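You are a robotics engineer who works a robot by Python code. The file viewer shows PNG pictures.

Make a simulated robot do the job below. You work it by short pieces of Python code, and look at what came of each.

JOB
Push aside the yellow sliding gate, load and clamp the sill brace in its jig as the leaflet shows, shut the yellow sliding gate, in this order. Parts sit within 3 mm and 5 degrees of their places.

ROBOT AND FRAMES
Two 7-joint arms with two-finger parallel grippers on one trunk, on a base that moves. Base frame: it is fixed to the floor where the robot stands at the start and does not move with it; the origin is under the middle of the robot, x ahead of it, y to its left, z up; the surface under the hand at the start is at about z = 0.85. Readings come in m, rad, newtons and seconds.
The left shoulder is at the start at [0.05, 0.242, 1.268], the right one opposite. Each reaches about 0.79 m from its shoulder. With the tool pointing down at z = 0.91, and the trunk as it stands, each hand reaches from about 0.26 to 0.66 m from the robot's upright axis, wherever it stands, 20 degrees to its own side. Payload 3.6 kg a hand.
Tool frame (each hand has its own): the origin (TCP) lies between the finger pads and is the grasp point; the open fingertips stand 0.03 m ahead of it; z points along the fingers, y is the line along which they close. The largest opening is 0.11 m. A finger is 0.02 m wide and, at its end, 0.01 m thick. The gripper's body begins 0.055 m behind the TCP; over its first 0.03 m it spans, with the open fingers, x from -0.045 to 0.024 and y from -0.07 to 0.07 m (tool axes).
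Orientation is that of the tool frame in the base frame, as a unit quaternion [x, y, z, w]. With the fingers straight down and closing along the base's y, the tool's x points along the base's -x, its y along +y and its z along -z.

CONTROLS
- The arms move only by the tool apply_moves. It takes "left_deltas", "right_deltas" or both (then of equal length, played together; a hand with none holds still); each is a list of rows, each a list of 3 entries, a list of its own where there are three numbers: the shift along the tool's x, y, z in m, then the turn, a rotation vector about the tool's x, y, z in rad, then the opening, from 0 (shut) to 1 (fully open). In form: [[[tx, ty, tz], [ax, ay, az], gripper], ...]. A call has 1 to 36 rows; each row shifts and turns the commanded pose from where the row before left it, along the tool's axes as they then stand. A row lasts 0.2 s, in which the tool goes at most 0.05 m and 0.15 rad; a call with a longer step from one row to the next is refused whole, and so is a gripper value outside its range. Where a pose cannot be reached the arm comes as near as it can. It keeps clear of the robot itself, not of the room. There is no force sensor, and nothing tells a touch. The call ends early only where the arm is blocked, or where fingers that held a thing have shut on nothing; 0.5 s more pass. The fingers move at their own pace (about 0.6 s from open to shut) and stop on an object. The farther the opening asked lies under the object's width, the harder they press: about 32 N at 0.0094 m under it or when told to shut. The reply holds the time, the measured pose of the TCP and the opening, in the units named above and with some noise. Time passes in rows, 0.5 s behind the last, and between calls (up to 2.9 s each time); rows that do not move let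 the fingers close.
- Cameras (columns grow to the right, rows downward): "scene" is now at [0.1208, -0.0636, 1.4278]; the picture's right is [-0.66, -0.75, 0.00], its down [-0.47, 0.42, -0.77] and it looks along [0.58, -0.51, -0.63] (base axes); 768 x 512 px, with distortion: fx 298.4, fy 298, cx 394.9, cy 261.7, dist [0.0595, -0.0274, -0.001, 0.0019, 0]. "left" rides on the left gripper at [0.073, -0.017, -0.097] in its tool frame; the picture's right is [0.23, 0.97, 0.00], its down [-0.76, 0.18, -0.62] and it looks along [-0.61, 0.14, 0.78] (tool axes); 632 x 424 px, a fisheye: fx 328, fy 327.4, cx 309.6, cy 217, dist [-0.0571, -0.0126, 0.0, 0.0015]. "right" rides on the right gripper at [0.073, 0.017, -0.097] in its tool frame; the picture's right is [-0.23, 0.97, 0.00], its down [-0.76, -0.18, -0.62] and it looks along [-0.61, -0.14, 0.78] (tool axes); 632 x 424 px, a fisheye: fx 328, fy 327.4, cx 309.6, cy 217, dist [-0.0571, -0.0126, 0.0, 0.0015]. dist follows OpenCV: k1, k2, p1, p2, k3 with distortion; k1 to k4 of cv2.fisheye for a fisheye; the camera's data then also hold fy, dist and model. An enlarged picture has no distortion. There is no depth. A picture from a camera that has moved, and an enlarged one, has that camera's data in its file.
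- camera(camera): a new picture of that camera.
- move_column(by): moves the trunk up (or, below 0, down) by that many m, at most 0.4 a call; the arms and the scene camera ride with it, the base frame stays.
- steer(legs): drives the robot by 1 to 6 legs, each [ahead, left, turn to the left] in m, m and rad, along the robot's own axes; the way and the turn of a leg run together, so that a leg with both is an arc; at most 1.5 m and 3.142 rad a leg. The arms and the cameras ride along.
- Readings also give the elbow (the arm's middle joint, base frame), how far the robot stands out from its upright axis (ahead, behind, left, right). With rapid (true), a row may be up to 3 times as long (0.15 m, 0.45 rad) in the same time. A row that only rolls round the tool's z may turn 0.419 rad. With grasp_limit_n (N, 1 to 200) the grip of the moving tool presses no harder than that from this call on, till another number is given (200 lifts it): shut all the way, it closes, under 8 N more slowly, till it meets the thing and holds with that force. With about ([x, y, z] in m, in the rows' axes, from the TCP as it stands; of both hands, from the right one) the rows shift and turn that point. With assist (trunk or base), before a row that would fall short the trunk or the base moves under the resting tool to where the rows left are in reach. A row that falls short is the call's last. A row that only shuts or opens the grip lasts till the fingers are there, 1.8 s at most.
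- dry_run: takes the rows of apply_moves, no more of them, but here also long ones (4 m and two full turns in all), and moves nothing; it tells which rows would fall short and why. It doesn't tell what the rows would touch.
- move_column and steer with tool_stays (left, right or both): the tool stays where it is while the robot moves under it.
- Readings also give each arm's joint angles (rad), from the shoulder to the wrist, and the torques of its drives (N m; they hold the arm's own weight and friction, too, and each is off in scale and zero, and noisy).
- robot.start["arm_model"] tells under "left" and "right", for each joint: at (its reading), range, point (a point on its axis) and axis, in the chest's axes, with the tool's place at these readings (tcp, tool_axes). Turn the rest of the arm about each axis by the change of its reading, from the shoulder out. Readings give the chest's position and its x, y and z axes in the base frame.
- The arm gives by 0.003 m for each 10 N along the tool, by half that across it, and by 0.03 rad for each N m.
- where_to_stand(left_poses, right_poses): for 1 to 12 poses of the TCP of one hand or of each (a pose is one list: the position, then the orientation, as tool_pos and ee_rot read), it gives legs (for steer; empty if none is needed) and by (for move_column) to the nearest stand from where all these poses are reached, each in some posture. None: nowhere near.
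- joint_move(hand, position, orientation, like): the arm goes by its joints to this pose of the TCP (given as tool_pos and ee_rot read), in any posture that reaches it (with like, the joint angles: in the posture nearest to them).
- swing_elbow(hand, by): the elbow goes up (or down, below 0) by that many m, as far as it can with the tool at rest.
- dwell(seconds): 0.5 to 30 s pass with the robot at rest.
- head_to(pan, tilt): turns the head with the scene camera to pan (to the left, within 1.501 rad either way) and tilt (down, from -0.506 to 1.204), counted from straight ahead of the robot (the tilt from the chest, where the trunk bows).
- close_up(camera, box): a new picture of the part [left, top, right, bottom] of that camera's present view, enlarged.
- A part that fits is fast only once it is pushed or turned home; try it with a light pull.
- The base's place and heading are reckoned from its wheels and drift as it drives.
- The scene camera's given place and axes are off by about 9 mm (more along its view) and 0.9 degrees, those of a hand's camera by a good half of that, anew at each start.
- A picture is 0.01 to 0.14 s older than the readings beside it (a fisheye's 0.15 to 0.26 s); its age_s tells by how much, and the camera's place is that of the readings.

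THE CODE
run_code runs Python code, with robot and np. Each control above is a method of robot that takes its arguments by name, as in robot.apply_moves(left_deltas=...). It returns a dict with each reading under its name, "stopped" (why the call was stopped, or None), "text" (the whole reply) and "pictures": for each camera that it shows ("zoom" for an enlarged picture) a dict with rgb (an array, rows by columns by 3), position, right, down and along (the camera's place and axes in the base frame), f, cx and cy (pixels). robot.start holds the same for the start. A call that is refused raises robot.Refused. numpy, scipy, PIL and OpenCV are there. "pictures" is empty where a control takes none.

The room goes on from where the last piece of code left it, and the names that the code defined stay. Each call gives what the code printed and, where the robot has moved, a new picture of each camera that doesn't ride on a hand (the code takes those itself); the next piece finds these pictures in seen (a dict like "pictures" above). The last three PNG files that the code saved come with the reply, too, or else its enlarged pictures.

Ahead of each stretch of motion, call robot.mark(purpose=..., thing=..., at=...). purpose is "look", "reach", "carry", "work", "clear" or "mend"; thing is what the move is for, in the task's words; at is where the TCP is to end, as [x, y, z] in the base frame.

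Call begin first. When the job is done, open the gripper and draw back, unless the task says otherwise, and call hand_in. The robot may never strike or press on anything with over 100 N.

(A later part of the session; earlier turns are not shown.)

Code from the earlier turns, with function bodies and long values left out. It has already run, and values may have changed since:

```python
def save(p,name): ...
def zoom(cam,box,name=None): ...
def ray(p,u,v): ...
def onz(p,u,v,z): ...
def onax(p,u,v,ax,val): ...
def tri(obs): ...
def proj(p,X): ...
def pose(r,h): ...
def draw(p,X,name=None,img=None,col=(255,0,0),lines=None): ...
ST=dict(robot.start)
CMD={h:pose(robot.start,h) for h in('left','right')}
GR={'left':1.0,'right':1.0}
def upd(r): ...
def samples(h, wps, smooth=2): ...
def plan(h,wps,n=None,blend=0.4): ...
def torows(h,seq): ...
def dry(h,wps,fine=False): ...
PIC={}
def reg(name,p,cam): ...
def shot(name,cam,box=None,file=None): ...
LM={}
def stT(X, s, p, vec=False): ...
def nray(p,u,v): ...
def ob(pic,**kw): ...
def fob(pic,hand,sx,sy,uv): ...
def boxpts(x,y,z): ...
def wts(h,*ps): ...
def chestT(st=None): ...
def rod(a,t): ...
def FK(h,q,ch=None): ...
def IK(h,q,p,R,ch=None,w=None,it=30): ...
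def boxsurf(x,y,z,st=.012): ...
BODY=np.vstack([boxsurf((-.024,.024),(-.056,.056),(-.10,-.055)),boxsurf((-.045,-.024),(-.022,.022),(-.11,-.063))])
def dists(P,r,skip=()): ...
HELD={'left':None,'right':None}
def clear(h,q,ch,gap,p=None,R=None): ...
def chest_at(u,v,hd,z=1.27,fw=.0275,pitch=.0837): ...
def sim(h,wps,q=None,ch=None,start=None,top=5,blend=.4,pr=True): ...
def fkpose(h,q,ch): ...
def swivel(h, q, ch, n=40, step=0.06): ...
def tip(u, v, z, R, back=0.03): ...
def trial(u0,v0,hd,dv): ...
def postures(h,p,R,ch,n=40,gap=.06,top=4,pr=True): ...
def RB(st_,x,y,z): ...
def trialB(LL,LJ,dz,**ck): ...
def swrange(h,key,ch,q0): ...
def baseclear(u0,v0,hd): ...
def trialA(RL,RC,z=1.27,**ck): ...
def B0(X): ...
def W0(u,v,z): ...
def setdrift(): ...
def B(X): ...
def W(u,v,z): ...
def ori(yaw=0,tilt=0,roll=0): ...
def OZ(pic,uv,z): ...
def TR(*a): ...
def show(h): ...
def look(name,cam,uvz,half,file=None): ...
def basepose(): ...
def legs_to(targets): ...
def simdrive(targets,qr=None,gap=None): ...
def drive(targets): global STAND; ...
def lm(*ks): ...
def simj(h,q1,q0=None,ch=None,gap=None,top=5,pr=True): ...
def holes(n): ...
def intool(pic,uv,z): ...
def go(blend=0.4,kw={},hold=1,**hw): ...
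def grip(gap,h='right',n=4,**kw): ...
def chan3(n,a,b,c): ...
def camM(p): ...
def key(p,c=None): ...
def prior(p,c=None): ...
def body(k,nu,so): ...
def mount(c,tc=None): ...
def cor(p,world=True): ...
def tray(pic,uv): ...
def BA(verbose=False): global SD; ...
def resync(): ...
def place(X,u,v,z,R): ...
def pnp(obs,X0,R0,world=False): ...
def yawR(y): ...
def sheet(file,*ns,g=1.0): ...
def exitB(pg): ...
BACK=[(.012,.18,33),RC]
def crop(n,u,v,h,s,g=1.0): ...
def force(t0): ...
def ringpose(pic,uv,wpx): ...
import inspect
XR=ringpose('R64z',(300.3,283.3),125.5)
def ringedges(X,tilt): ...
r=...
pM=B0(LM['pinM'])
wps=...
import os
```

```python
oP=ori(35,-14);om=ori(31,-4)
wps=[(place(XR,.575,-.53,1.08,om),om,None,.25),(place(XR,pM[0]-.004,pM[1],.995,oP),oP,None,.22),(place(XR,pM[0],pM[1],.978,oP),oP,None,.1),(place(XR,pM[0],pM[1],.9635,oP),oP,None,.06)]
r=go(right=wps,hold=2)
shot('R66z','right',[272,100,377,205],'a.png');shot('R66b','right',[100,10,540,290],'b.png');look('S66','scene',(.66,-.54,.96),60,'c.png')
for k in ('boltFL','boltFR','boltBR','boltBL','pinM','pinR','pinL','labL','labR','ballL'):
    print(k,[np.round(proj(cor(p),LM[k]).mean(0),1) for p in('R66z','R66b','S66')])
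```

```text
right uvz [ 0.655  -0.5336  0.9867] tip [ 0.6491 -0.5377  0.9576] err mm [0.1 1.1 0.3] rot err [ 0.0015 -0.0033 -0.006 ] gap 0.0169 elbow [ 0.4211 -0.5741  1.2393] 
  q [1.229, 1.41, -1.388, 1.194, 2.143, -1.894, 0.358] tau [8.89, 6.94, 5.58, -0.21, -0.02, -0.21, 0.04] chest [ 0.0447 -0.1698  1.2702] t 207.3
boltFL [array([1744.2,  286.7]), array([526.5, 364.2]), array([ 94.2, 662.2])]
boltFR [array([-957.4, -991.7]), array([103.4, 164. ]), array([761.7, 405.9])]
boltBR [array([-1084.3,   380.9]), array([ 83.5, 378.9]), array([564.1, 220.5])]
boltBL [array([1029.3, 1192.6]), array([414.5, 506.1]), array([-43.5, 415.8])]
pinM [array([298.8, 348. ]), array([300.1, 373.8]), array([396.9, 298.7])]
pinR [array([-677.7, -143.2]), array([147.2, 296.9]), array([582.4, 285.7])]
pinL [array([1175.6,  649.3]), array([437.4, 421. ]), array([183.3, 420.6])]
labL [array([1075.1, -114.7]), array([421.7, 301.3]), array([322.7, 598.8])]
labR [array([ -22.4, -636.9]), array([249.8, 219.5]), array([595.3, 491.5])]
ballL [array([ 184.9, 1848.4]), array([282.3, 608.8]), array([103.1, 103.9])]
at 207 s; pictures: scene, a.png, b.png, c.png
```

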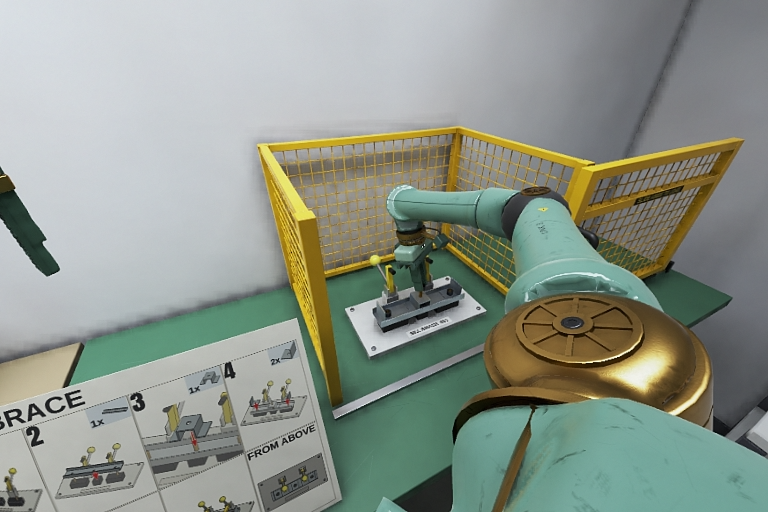

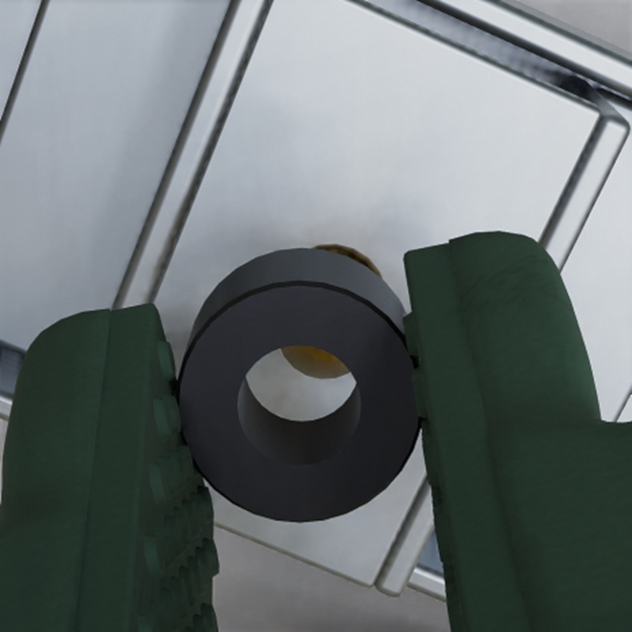

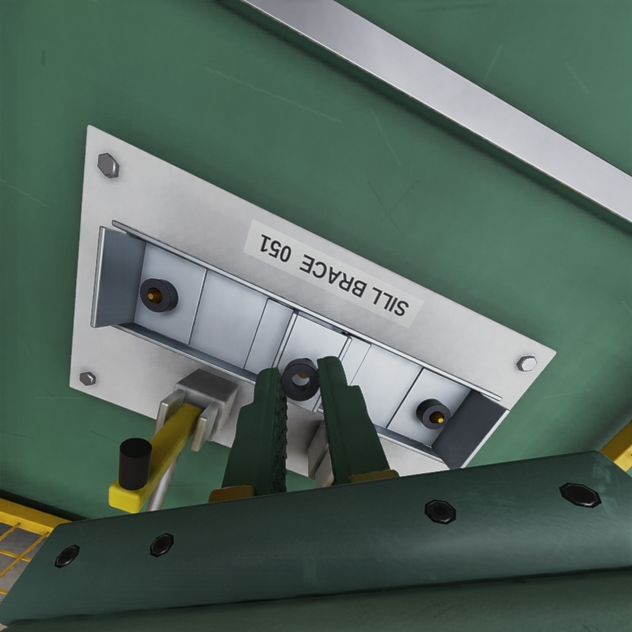

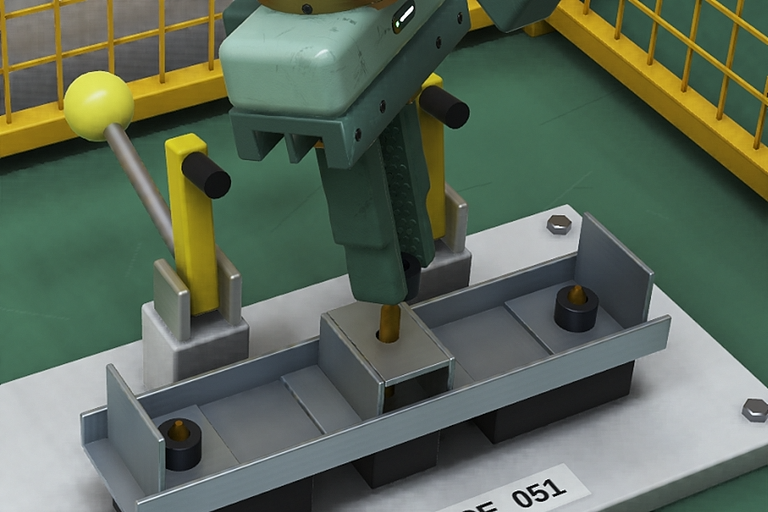

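```python
ob('R66b',boltFR=(107,164.5),boltBR=(86,378.5),boltFL=(529.5,364),pinR=(151,297),pinL=(440.5,420.5));ob('S66',boltFR=(756,408),boltBR=(559.5,222.5),ballL=(99.5,106),pinR=(578,287),pinL=(179,422));BA();setdrift();resync()
XRn=ringpose('R66z',(299.5,405),122);print(XRn,XR)
pM=B0(LM['pinM']);print('ring',B(CMD['right'][0]+CMD['right'][1].apply(XR)),'pin',pM)
a=np.linspace(0,2*np.pi,60);im=PIC['R66z']['rgb'].copy()
import cv2
for z,r_ in((.928,.004),(.94,.004),(pM[2],.0015)):
    uv=proj(cor('R66z'),np.array([W0(pM[0]+r_*np.cos(t),pM[1]+r_*np.sin(t),z) for t in a]));cv2.polylines(im,[np.int32(uv*16)],True,(255,0,0),1,cv2.LINE_AA,4);print(z,uv.mean(0))
from PIL import Image
Image.fromarray(im[200:450,180:430]).resize((750,750),Image.LANCZOS).save('a.png')
```

```text
rms 0.63 [(('R11b', -1, 1), 2.9, 0.8), (('S17', 'bMFL'), 2.5, 1.7), (('S17', 'bMFR'), 2.2, 1.5), (('R17w', 'pinR'), 1.9, 1.3), (('S6a', 'angAtl'), 1.8, 1.4)]
true-cmd mm [ 0.2 -0.3  0.1] rot [ 0.001  -0.0041 -0.0049] tip [ 0.6494 -0.5401  0.9573]
[0.0021 0.     0.0242] [ 0.0022 -0.      0.0241]
ring [ 0.6488 -0.5405  0.9636] pin [ 0.6483 -0.5393  0.9468]
0.928 [322.0744 295.172 ]
0.94 [320.7035 327.2766]
0.9468435369501816 [320.0029 347.4696]
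at 207 s; pictures: a.png
```

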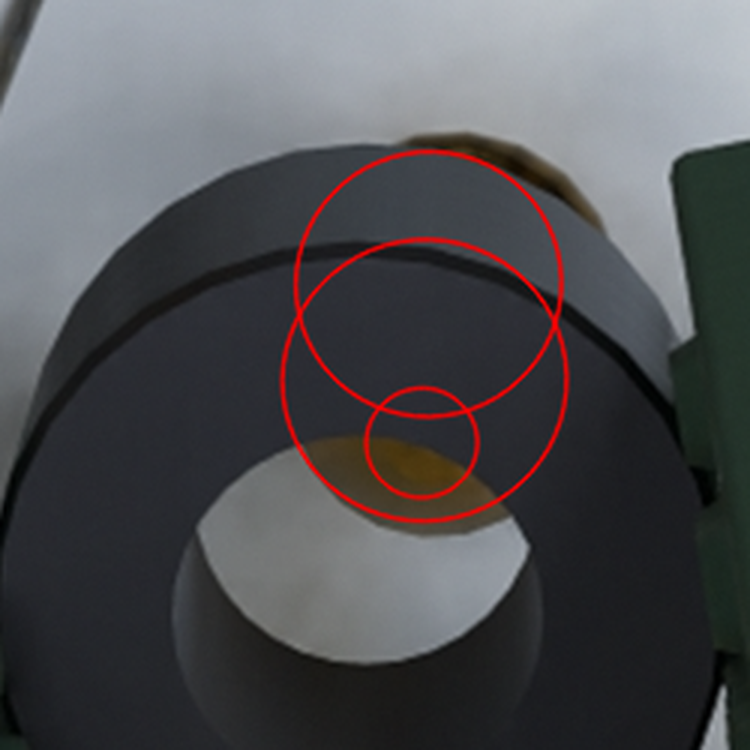

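```python
t0=np.array(ST['right_joint torques']);oP=ori(35,-14);tu,tv=.6482,-.5391
r=go(right=[(place(XR,tu,tv,.959,oP),oP,None,.03),(place(XR,tu,tv,.9495,oP),oP,None,.03)],hold=2)
print('F',force(t0))
shot('R67z','right',[272,100,377,205],'a.png');look('S67','scene',(.66,-.54,.96),60,'c.png')
```

```text
right uvz [ 0.6549 -0.5336  0.9735] tip [ 0.6489 -0.5379  0.9444] err mm [0.2 1.  1.1] rot err [-0.0062  0.0022  0.0043] gap 0.0169 elbow [ 0.422  -0.5742  1.2355] 
  q [1.203, 1.389, -1.396, 1.176, 2.122, -1.857, 0.337] tau [9.17, 7.3, 5.31, -0.35, -0.1, -0.19, 0.06] chest [ 0.0451 -0.1704  1.2702] t 208.8
F [-0.3791  0.3125 -0.0789]
at 209 s; pictures: scene, a.png, c.png
```

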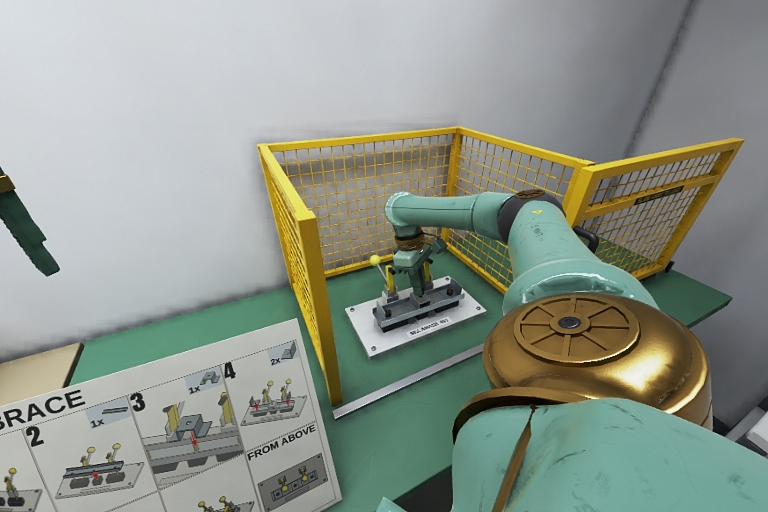

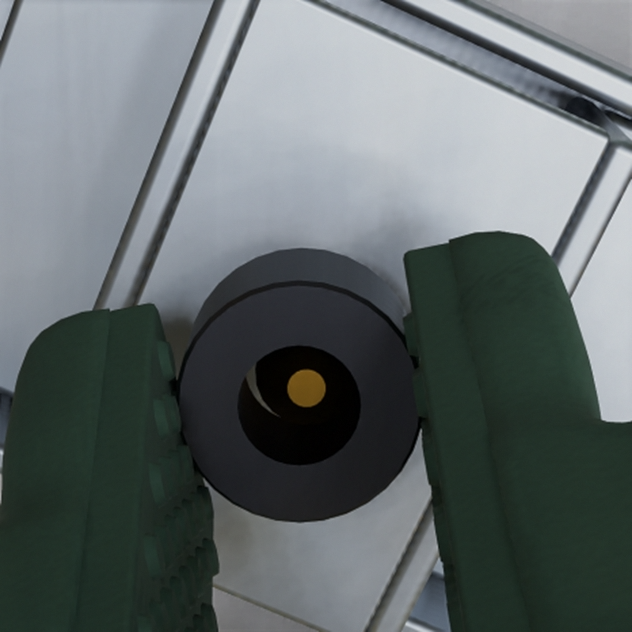

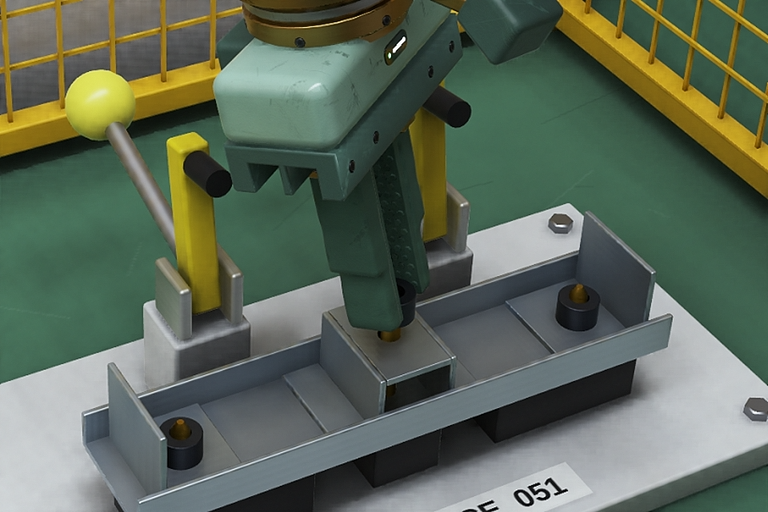

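```python
t0=np.array(ST['right_joint torques']);tu,tv=.648,-.5388
r=go(right=[(place(XR,tu,tv,.9383,oP),oP,None,.03)],hold=2)
print('F',force(t0))
shot('R68z','right',[272,100,377,205],'a.png');look('S68','scene',(.66,-.54,.96),60,'c.png')
```

```text
right uvz [ 0.6561 -0.5324  0.9627] tip [ 0.6501 -0.5368  0.9336] err mm [1.6 1.8 1.5] rot err [-0.0062  0.0022  0.0043] gap 0.0169 elbow [ 0.424  -0.571   1.2314] 
  q [1.182, 1.377, -1.4, 1.161, 2.11, -1.822, 0.316] tau [8.76, 6.84, 4.78, -0.31, -0.14, 0.08, 0.06] chest [ 0.0449 -0.1703  1.2702] t 210.1
F [-1.0479  0.0048  2.8525]
at 210 s; pictures: scene, a.png, c.png
```

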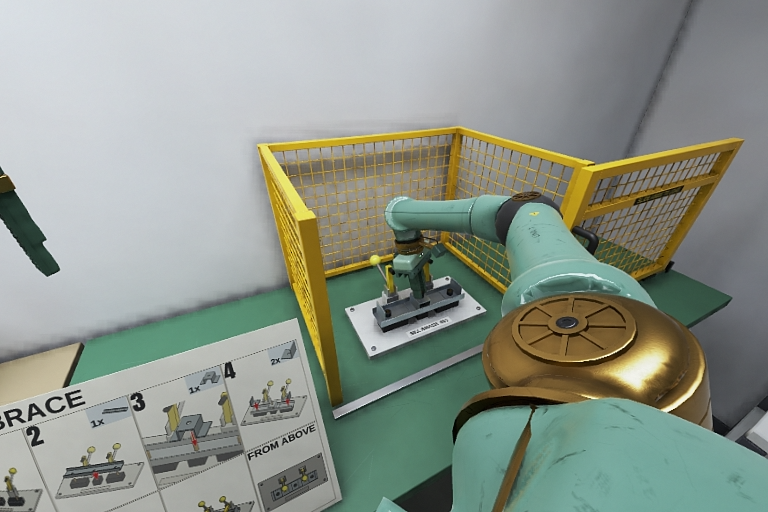

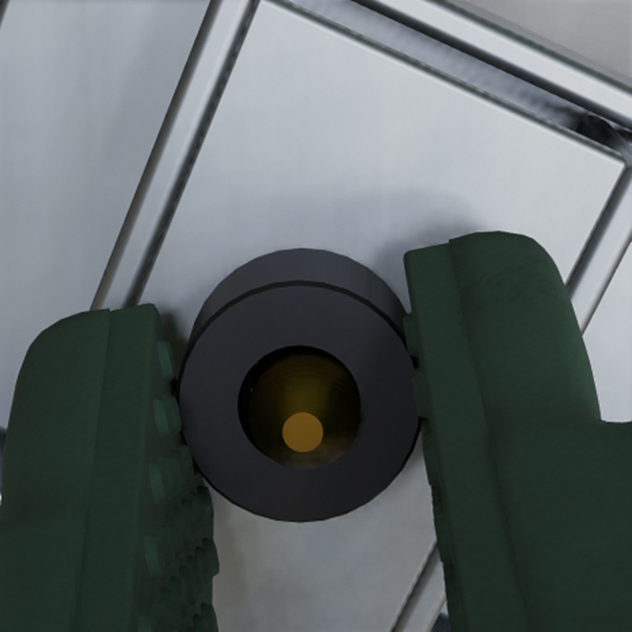

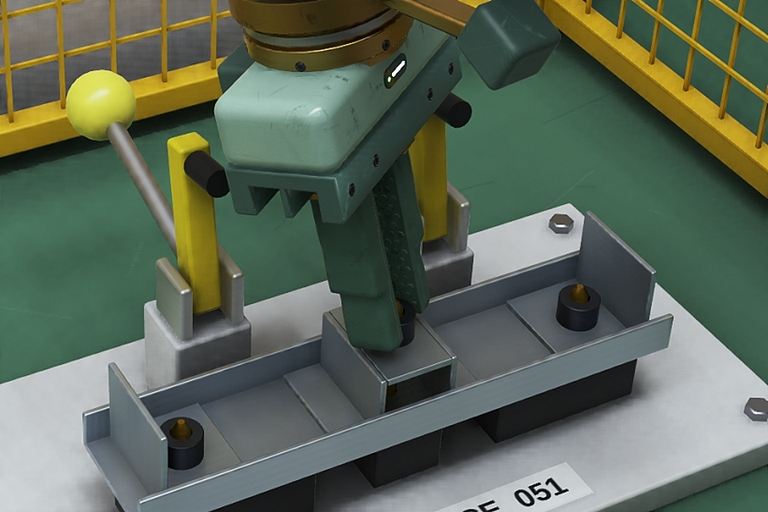

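```python
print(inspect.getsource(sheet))
sheet('a.png','Sz1','Sz2','Sz3','Slf1','Slf2','S3l')
sheet('b.png','R1l','S4l','S16l','R51l','R1j','R3j')
```

```text
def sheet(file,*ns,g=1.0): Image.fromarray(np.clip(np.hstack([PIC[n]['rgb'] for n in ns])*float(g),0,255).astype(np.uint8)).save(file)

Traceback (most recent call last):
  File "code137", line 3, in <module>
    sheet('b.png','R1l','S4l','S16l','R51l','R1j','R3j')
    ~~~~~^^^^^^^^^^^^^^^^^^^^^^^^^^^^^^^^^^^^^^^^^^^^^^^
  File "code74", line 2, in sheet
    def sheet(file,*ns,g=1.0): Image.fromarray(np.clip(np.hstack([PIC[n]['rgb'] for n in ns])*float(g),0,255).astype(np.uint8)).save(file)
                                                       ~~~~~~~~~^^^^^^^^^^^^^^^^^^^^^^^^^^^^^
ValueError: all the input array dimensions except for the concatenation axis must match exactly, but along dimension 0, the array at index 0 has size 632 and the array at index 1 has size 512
at 210 s; pictures: none, as the robot has not moved
```

```python
def grid(file,ns,w=400,cols=4):
    rows=(len(ns)+cols-1)//cols;im=Image.new('RGB',(w*cols,int(w*.8)*rows))
    from PIL import ImageDraw
    for i,n in enumerate(ns):
        t=Image.fromarray(PIC[n]['rgb']);t.thumbnail((w,int(w*.8)));ImageDraw.Draw(t).text((4,4),n,fill=(255,0,0));im.paste(t,((i%cols)*w,(i//cols)*int(w*.8)))
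    im.save(file)
grid('a.png',['Sz1','Sz2','Sz3','Slf1','Slf2','S3l','R1l','S4l','S16l','Lf1','Lf2','Lz1','Lz2','Lz3','Lz4','Rz1','Rz2','Rz3','Rf1','Rf2'])
```

```text
at 210 s; pictures: a.png
```

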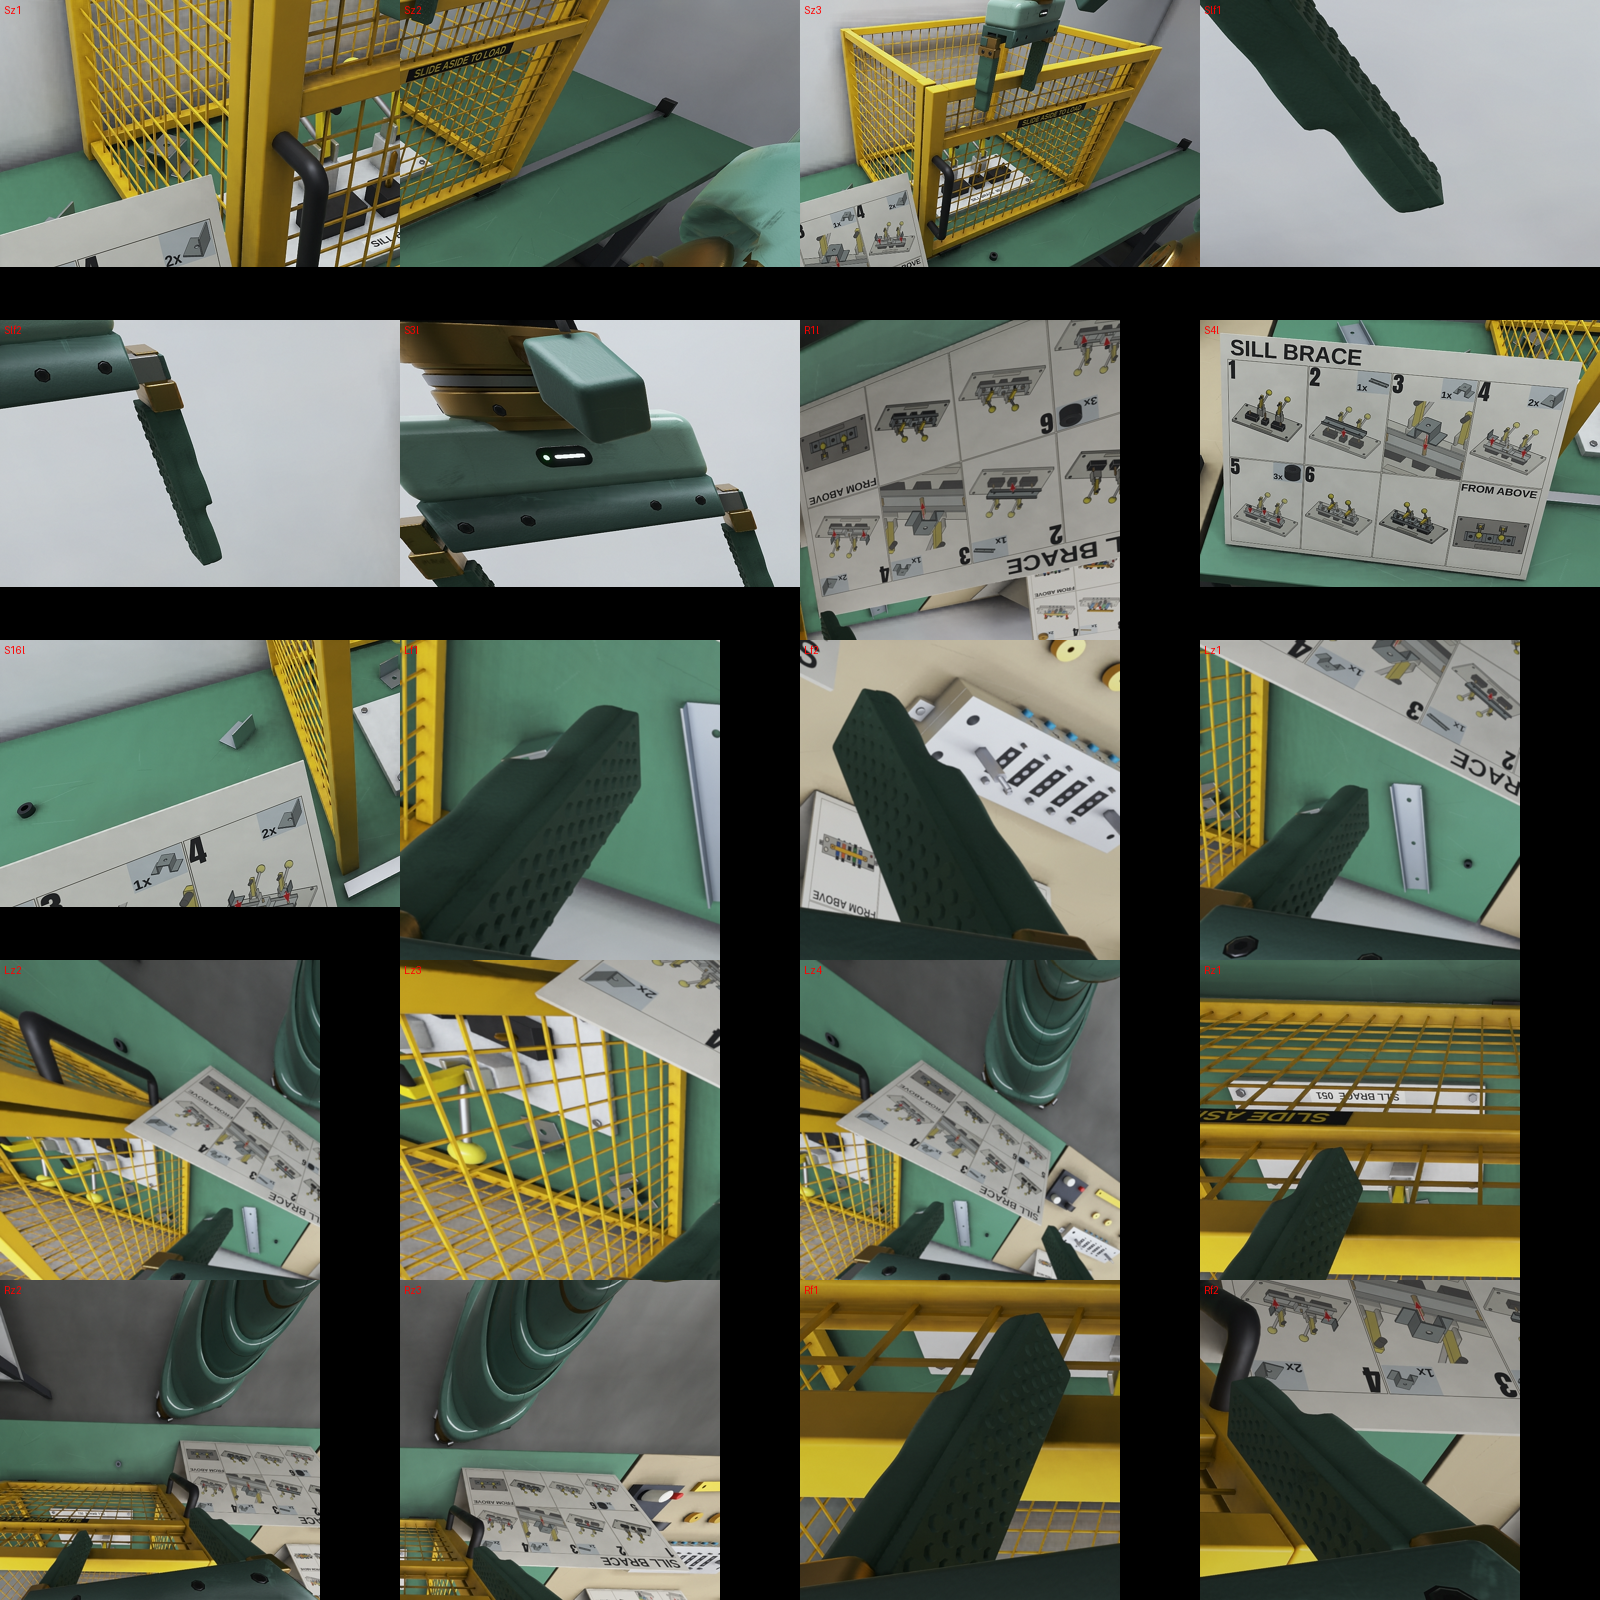

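```python
shot('S68a','scene',[240,440,348,512],'a.png')
Image.fromarray(PIC['S4l']['rgb'][290:480,180:640]).resize((1380,570),Image.LANCZOS).save('b.png')
look('S68k','scene',(.745,-.482,.945),45,'c.png')
print(os.listdir('pics')[:20],len(os.listdir('pics')))
```

```text
['011_zoom.png', '136_right.png', '106_zoom.png', '001_scene.png', '408_zoom.png', '122_zoom.png', '366_zoom.png', '458_zoom.json', '321_scene.png', '513_scene.png', '277_zoom.json', '336_scene.png', '511_scene.json', '316_zoom.json', '291_scene.json', '475_zoom.png', '075_zoom.png', '393_zoom.json', '229_right.json', '021_zoom.png'] 780
at 210 s; pictures: a.png, b.png, c.png
```

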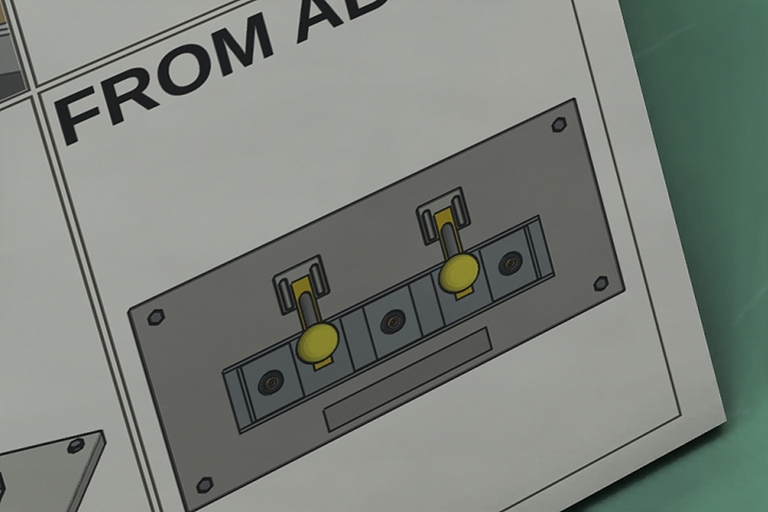

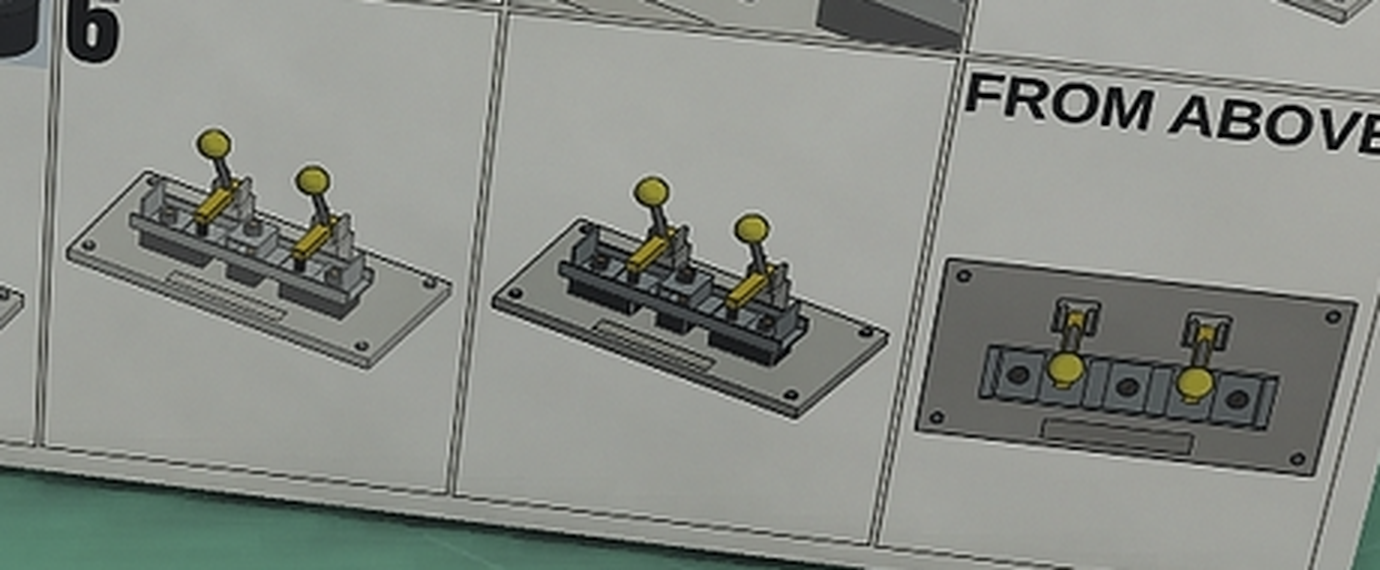

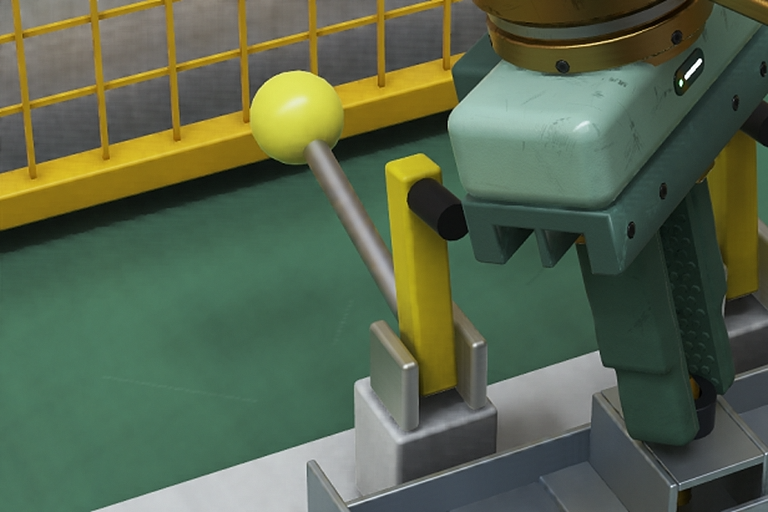

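```python
src=np.float32([(205,485),(601,284),(559,124.5),(156,317)]);dst=np.float32([B0(LM[k])[:2] for k in('boltFL','boltFR','boltBR','boltBL')])
Hm=cv2.getPerspectiveTransform(src,dst);hp=lambda *p:cv2.perspectiveTransform(np.float32([[p]]),Hm)[0,0]
print(dst)
for n,p in dict(ballL=(317.5,342),ballR=(459.5,273),pinL=(271,382.5),pinM=(392.5,321.5),pinR=(511,263),armendL=(324.5,367),armendR=(465.5,296.5),armbackL=(300,279),armbackR=(443,209),rodrootL=(304,292),postBL=(273,277),postBR=(320,255),postFL=(283,314),postFR=(329,290)).items(): print(n,hp(*p))
def onv(pic,uv,v):
    q=cor(pic);a_=B0(onz(q,*uv,1.0));b_=B0(onz(q,*uv,.9));t=(v-a_[1])/(b_[1]-a_[1]);return a_+t*(b_-a_)
vL=-.4822
print('ball',onv('S68k',(297,117),vL),B0(LM['ballL']),B0(LM['ballR']))
print('rod pts',onv('S68k',(318,151),vL),onv('S68k',(386,272),vL))
print('pad',onv('S68k',(453,222),vL),B0(LM['padL']),B0(LM['padR']))
print('arm front face top centre',onv('S68k',(423,173),vL),'bottom centre',onv('S68k',(438,391),vL))
print('arm top centre',onv('S68k',(413,166),vL))
```

```text
[[ 0.5929 -0.381 ]
 [ 0.595  -0.6974]
 [ 0.7431 -0.6966]
 [ 0.7412 -0.3803]]
ballL [ 0.6614 -0.4831]
ballR [ 0.6612 -0.5955]
pinL [ 0.6474 -0.444 ]
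pinM [ 0.6485 -0.5388]
pinR [ 0.6489 -0.6347]
armendL [ 0.6389 -0.4832]
armendR [ 0.6398 -0.5954]
armbackL [ 0.7176 -0.483 ]
armbackR [ 0.7191 -0.5959]
rodrootL [ 0.7059 -0.4833]
postBL [ 0.7293 -0.4651]
postBR [ 0.729  -0.5011]
postFL [ 0.6966 -0.4649]
postFR [ 0.6981 -0.5007]
ball [ 0.8153 -0.4822  0.9565] [ 0.8116 -0.4818  0.9593] [ 0.8118 -0.5938  0.9596]
rod pts [ 0.7978 -0.4822  0.9533] [ 0.7439 -0.4822  0.9392]
pad [ 0.6959 -0.4822  0.9908] [ 0.6927 -0.4831  0.992 ] [ 0.6933 -0.5942  0.9929]
arm front face top centre [ 0.7166 -0.4822  0.9955] bottom centre [ 0.7053 -0.4822  0.9184]
arm top centre [ 0.7236 -0.4822  0.9937]
at 210 s; pictures: none, as the robot has not moved
```

```python
HU,HZ=.713,.924;XB=np.array([0,0,.012])
bL=B0(LM['ballL']);bR=B0(LM['ballR']);LL=np.hypot(bL[0]-HU,bL[2]-HZ);A0=np.degrees(np.arctan2(bL[2]-HZ,bL[0]-HU));print(LL,A0)
def tiltat(a): return float(np.interp(a,[A0,70,90,130],[5,5,12,52]))
def arcpose(a,v0,v1,dl=0):
    R=ori(0,tiltat(a));u=HU+(LL+dl)*np.cos(np.radians(a));v=v0+(v1-v0)*(.8117-u)/.15
    return place(XB,u,v,HZ+(LL+dl)*np.sin(np.radians(a)),R),R
HELD['right']=None;g0=GR['right'];GR['right']=.025/.11
o5=ori(0,5)
toL=[(place(XR,tu,tv,.975,oP),oP,None,.1),(tip(.70,-.525,1.035,ori(22,-6)),ori(22,-6),.04,.2),(place(XB,bL[0]-.008,bL[1],1.02,o5),o5,.055,.2),(place(XB,*bL,o5),o5,.055,.12)]
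q=sim('right',toL,top=10);dry('right',toL,False)
GR['right']=.032/.11
arcL=[(*arcpose(a,bL[1],-.483),None,.1) for a in np.linspace(A0,120,11)[1:]]
for i in (3,6,8,10):
    q1=sim('right',arcL[:i],q=q,start=toL[-1][:2],top=8)
GR['right']=g0
```

```text
0.10471353099632874 19.71660017791247
right 12 rows ikerr 0.0207 dq 0.30 q [ 1.36  0.9  -1.33  0.31  1.97 -1.57  0.43] margin [1.5  1.16 1.17 0.28 0.68 0.83 2.42] elbow [ 0.4909 -0.4398  1.2136] 
     fingers-hat 7@0, fingers-pinM 11@0, fingers-ballL 13@10, body-padL 17@0, fingers-armL 20@5, fingers-rodL 22@10, body-armL 23@0, fingers-padL 23@4, body-padR 26@0, body-armR 27@0
right hand would fall short: row 3, 4 (row 3: the arm is stretched; short by 0.009 m and 0.035 rad; the last pose is in reach with the trunk moved by -0.1 m; with assist the robot looks for a place from which the rows are in reach)
right 5 rows ikerr 0.0181 dq 0.21 q [ 1.41  1.09 -1.36  0.66  2.   -1.67  0.64] margin [1.55 1.31 1.21 0.28 0.86 1.2  2.36] elbow [ 0.4751 -0.4927  1.2337] 
     fingers-ballL -0@1, fingers-rodL 11@0, fingers-armL 41@4, fingers-padL 46@4, cam-armL 51@0, body-ballL 55@0, body-armL 56@0, cam-padL 56@0
right 8 rows ikerr 0.0182 dq 0.29 q [ 1.39  1.38 -1.38  1.22  1.97 -1.61  0.9 ] margin [1.55 1.18 1.19 0.28 0.85 1.18 2.1 ] elbow [ 0.4268 -0.5696  1.2516] 
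     fingers-ballL -0@1, fingers-armL 10@7, fingers-rodL 11@0, fingers-padL 15@7, cam-armL 51@0, body-ballL 55@0, body-armL 56@0, cam-padL 56@0
right 10 rows ikerr 0.0180 dq 0.27 q [ 1.32  1.63 -1.43  1.67  1.68 -1.26  1.04] margin [1.55 0.93 1.14 0.28 0.85 1.18 1.96] elbow [ 0.3707 -0.62    1.2699] 
     fingers-ballL -0@1, fingers-armL 10@6, fingers-rodL 11@0, fingers-padL 14@8, cam-armL 51@0, body-ballL 56@0, body-armL 56@0, cam-padL 56@0
right 13 rows ikerr 0.0181 dq 0.28 q [ 1.27  1.82 -1.63  2.02  0.92 -0.87  1.49] margin [1.55 0.74 0.94 0.28 0.85 1.18 1.51] elbow [ 0.3207 -0.6477  1.286 ] 
     fingers-ballL -0@1, fingers-armL 9@6, fingers-rodL 11@0, fingers-padL 14@8, cam-armL 51@0, body-ballL 55@0, body-armL 56@0, cam-padL 56@0
at 210 s; pictures: scene
```

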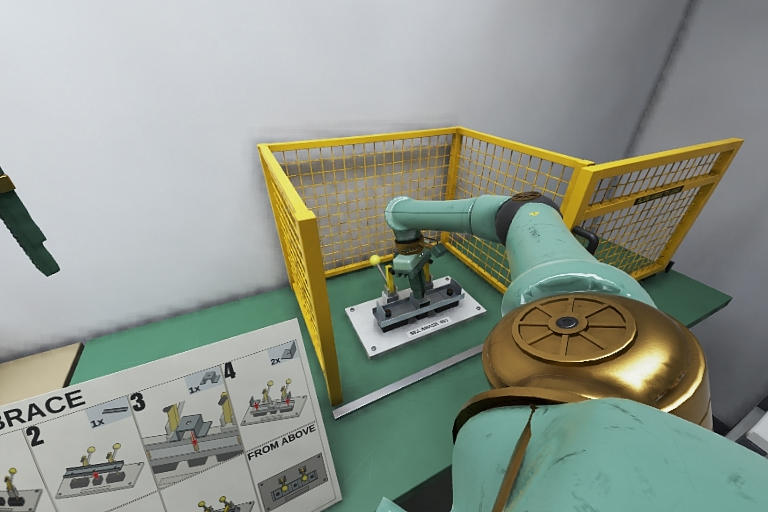

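```python
XB=np.array([0,0,.016]);GR['right']=.025/.11
for b in (bL,bR):
  for t in (15,18,21,24):
    o5=ori(0,t)
    w=[(place(XR,tu,tv,.975,oP),oP,None,.1),(tip(.70,-.525,1.04,ori(22,-2)),ori(22,-2),.04,.2),(place(XB,b[0]-.018,b[1],1.02,o5),o5,.055,.2),(place(XB,*b,o5),o5,.055,.12)]
    print(b[1],t);q=sim('right',w,top=9);dry('right',w,False)
GR['right']=g0
```

```text
-0.48175088225918333 15
right 13 rows ikerr 0.0001 dq 0.13 q [ 1.27  1.06 -1.27  0.63  1.84 -1.34  0.51] margin [1.58 1.15 1.17 0.59 0.69 0.9  2.32] elbow [ 0.4736 -0.4876  1.2102] 
     fingers-hat 6@0, fingers-pinM 11@0, fingers-ballL 13@11, body-padL 17@0, fingers-armL 19@6, fingers-rodL 22@12, body-armL 23@0, fingers-padL 24@6, body-padR 26@0
every row is in reach
-0.48175088225918333 18
right 13 rows ikerr 0.0001 dq 0.14 q [ 1.24  1.12 -1.29  0.75  1.8  -1.26  0.56] margin [1.59 1.15 1.17 0.72 0.69 0.9  2.3 ] elbow [ 0.465  -0.5057  1.2115] 
     fingers-hat 7@0, fingers-pinM 11@0, fingers-ballL 13@11, body-padL 17@0, fingers-armL 18@6, fingers-rodL 23@12, body-armL 23@0, fingers-padL 24@6, body-padR 26@0
every row is in reach
-0.48175088225918333 21
right 13 rows ikerr 0.0002 dq 0.16 q [ 1.22  1.17 -1.3   0.85  1.76 -1.18  0.6 ] margin [1.59 1.15 1.17 0.82 0.69 0.9  2.28] elbow [ 0.4575 -0.5198  1.2133] 
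     fingers-hat 7@0, fingers-pinM 11@0, fingers-ballL 13@11, body-padL 18@0, fingers-armL 18@6, fingers-rodL 23@11, body-armL 23@0, fingers-padL 24@6, body-padR 27@0
every row is in reach
-0.48175088225918333 24
right 14 rows ikerr 0.0002 dq 0.16 q [ 1.2   1.21 -1.32  0.94  1.7  -1.1   0.64] margin [1.59 1.15 1.17 0.9  0.69 0.9  2.26] elbow [ 0.4507 -0.5314  1.2154] 
     fingers-hat 6@0, fingers-pinM 11@0, fingers-ballL 12@12, body-padL 17@0, fingers-armL 19@7, fingers-rodL 22@12, body-armL 23@0, cam-padL 23@13, fingers-padL 26@7
every row is in reach
-0.5937963127515762 15
right 13 rows ikerr 0.0184 dq 0.37 q [ 1.29  1.04 -1.21  0.21  1.95 -1.35  0.08] margin [1.57 1.15 1.17 0.16 0.69 0.9  2.49] elbow [ 0.4767 -0.4815  1.2129] 
     fingers-hat 6@0, fingers-pinM 11@0, fingers-ballR 13@11, body-padL 17@0, fingers-rodR 23@12, body-armL 23@0, fingers-armR 24@6, body-padR 26@0, body-armR 27@0
right hand would fall short: row 4 (row 4: the arm is stretched; short by 0.043 m and 0.0 rad; the last pose is in reach with the trunk moved by -0.1 m; with assist the robot looks for a place from which the rows are in reach)
-0.5937963127515762 18
right 13 rows ikerr 0.0097 dq 0.34 q [ 1.27  1.05 -1.21  0.23  1.95 -1.28  0.05] margin [1.59 1.15 1.17 0.16 0.69 0.9  2.49] elbow [ 0.4747 -0.4852  1.2105] 
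     fingers-hat 7@0, fingers-pinM 11@0, fingers-ballR 13@11, body-padL 17@0, fingers-rodR 23@12, body-armL 23@0, fingers-armR 24@6, body-padR 26@0, body-armR 27@0
right hand would fall short: row 4 (row 4: the arm is stretched; short by 0.019 m and 0.0 rad; the last pose is in reach with the trunk moved by -0.05 m; with assist the robot looks for a place from which the rows are in reach)
-0.5937963127515762 21
right 13 rows ikerr 0.0012 dq 0.20 q [ 1.26  1.04 -1.22  0.19  1.98 -1.21 -0.01] margin [1.6  1.15 1.17 0.16 0.69 0.9  2.49] elbow [ 0.4754 -0.4824  1.2081] 
     fingers-hat 7@0, fingers-pinM 11@0, fingers-ballR 13@11, body-padL 18@0, fingers-rodR 23@11, body-armL 23@0, fingers-armR 24@6, body-padR 27@0, body-armR 27@0
every row is in reach
-0.5937963127515762 24
right 14 rows ikerr 0.0002 dq 0.17 q [ 1.17  1.18 -1.26  0.5   1.98 -1.09  0.12] margin [1.59 1.15 1.17 0.46 0.69 0.9  2.49] elbow [ 0.4539 -0.5247  1.2102] 
     fingers-hat 6@0, fingers-pinM 11@0, fingers-ballR 12@12, body-padL 17@0, fingers-rodR 23@12, cam-padR 23@13, body-armL 23@0, fingers-armR 26@6, body-padR 26@0
every row is in reach
at 210 s; pictures: scene
```

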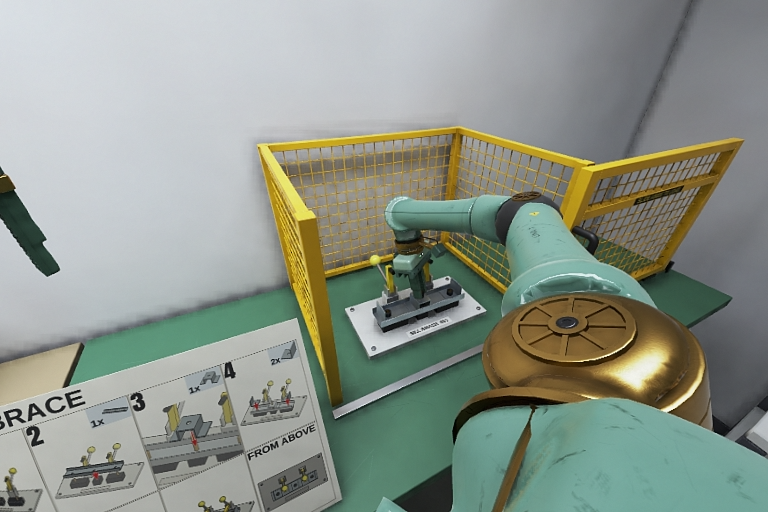

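```python
T0=20
def tiltat(a): return float(np.interp(a,[A0,95,130],[T0,T0,T0+35]))
o5=ori(0,T0)
toL=[(place(XR,tu,tv,.975,oP),oP,None,.1),(tip(.70,-.522,1.04,ori(20,2)),ori(20,2),.04,.2),(place(XB,bL[0]-.018,bL[1],1.02,o5),o5,.055,.2),(place(XB,*bL,o5),o5,.055,.12)]
robot.mark(purpose='clear',thing='third ring',at=list(map(float,toL[0][0])))
grip(.025,n=3)
sim('right',toL,top=8)
robot.mark(purpose='reach',thing='left clamp',at=list(map(float,toL[-1][0])))
r=go(right=toL,hold=2)
shot('R69z','right',[222,70,427,275],'a.png');look('S69','scene',(.72,-.51,.96),75,'c.png');shot('R69w','right',None,'b.png')
print(proj(cor('R69z',False),XB[None]).mean(0),proj(cor('R69z'),LM['ballL']).mean(0))
```

```text
stopped None
right uvz [ 0.6559 -0.5328  0.9608] tip [ 0.6499 -0.5371  0.9317] err mm [ 1.4  1.5 -0.4] rot err [-0.0062  0.0022  0.0043] gap 0.0248 elbow [ 0.4249 -0.5694  1.2309] 
  q [1.178, 1.377, -1.4, 1.159, 2.108, -1.817, 0.312] tau [9.02, 7.04, 5.27, -0.39, -0.09, -0.22, 0.05] chest [ 0.0453 -0.1705  1.2702] t 211.1
right 13 rows ikerr 0.0001 dq 0.14 q [ 1.23  1.16 -1.3   0.83  1.77 -1.21  0.59] margin [1.61 1.11 1.17 0.79 0.7  0.95 2.29] elbow [ 0.4601 -0.5162  1.2128] 
     fingers-hat 7@0, fingers-pinM 11@0, fingers-ballL 13@11, body-padL 18@0, fingers-armL 21@6, fingers-rodL 23@12, body-armL 23@0, fingers-padL 26@6
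right uvz [ 0.8069 -0.481   0.9734] tip [ 0.8171 -0.481   0.9452] err mm [ 0.8  0.7 -1. ] rot err [0.0012 0.003  0.0017] gap 0.0559 elbow [ 0.4587 -0.5177  1.2151] 
  q [1.244, 1.157, -1.326, 0.829, 1.785, -1.204, 0.588] tau [12.62, 6.42, 4.26, 0.37, -0.18, 0.34, 0.1] chest [ 0.0458 -0.1707  1.2678] t 214.2
[305.8851 360.3667] [298.1444 364.3347]
at 214 s; pictures: scene, a.png, c.png, b.png
```

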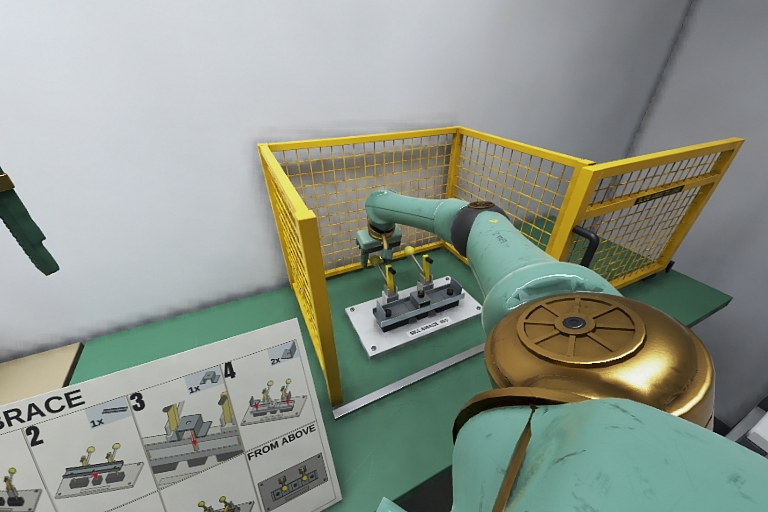

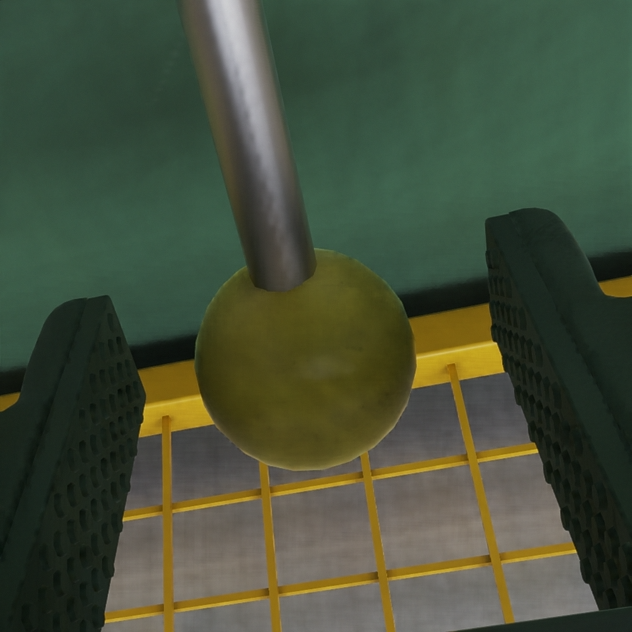

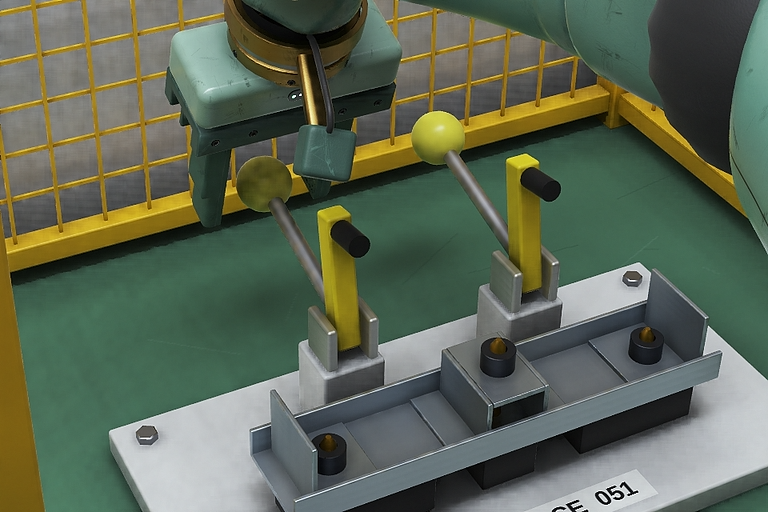

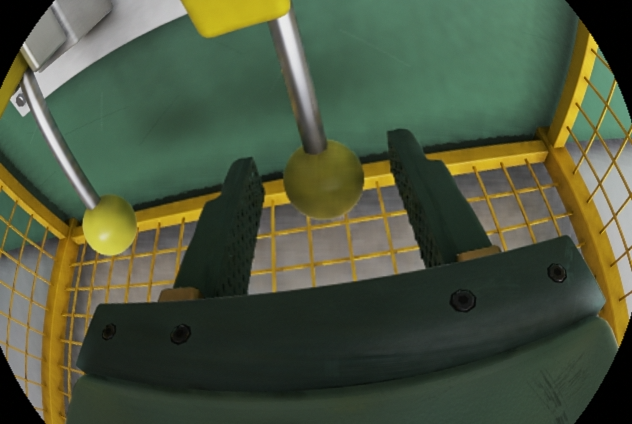

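```python
robot.mark(purpose='work',thing='left clamp',at=list(map(float,arcpose(120,bL[1],-.483)[0])))
grip(0,n=3)
arcL=[(*arcpose(a,bL[1],-.483),None,.09) for a in np.linspace(A0,108,12)[1:]]
q=sim('right',arcL,top=3)
r=go(right=arcL,hold=2)
shot('R70z','right',[222,70,427,275],'a.png');look('S70','scene',(.69,-.49,.96),70,'c.png');shot('R70w','right',None,'b.png')
print(proj(cor('R70z',False),XB[None]).mean(0))
```

```text
stopped None
right uvz [ 0.8066 -0.4815  0.9736] tip [ 0.8168 -0.4815  0.9454] err mm [ 0.5  0.2 -0.8] rot err [0.0012 0.003  0.0017] gap 0.0314 elbow [ 0.4589 -0.5161  1.2141] 
  q [1.244, 1.161, -1.326, 0.833, 1.784, -1.206, 0.592] tau [12.95, 5.3, 4.44, 0.92, 0.08, 0.23, 0.16] chest [ 0.0461 -0.171   1.2677] t 215.2
right 12 rows ikerr 0.0001 dq 0.15 q [ 1.23  1.76 -1.45  1.89  1.35 -1.02  1.22] margin [1.67 0.8  1.12 0.63 1.08 1.51 1.78] elbow [ 0.3406 -0.6394  1.2821] 
     fingers-ballL -8@1, fingers-rodL -4@0, fingers-armL 5@7
right uvz [ 0.6709 -0.4814  1.0428] tip [ 0.6874 -0.4815  1.0177] err mm [-1.   1.5  5.8] rot err [-0.0034 -0.0029 -0.    ] gap 0.0314 elbow [ 0.3375 -0.6397  1.2863] 
  q [1.197, 1.765, -1.407, 1.892, 1.351, -1.023, 1.222] tau [2.75, 3.89, 3.53, 0.63, 0.31, 0.49, -0.11] chest [ 0.0447 -0.1704  1.2692] t 218.1
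[305.8851 360.3667]
at 218 s; pictures: scene, a.png, c.png, b.png
```

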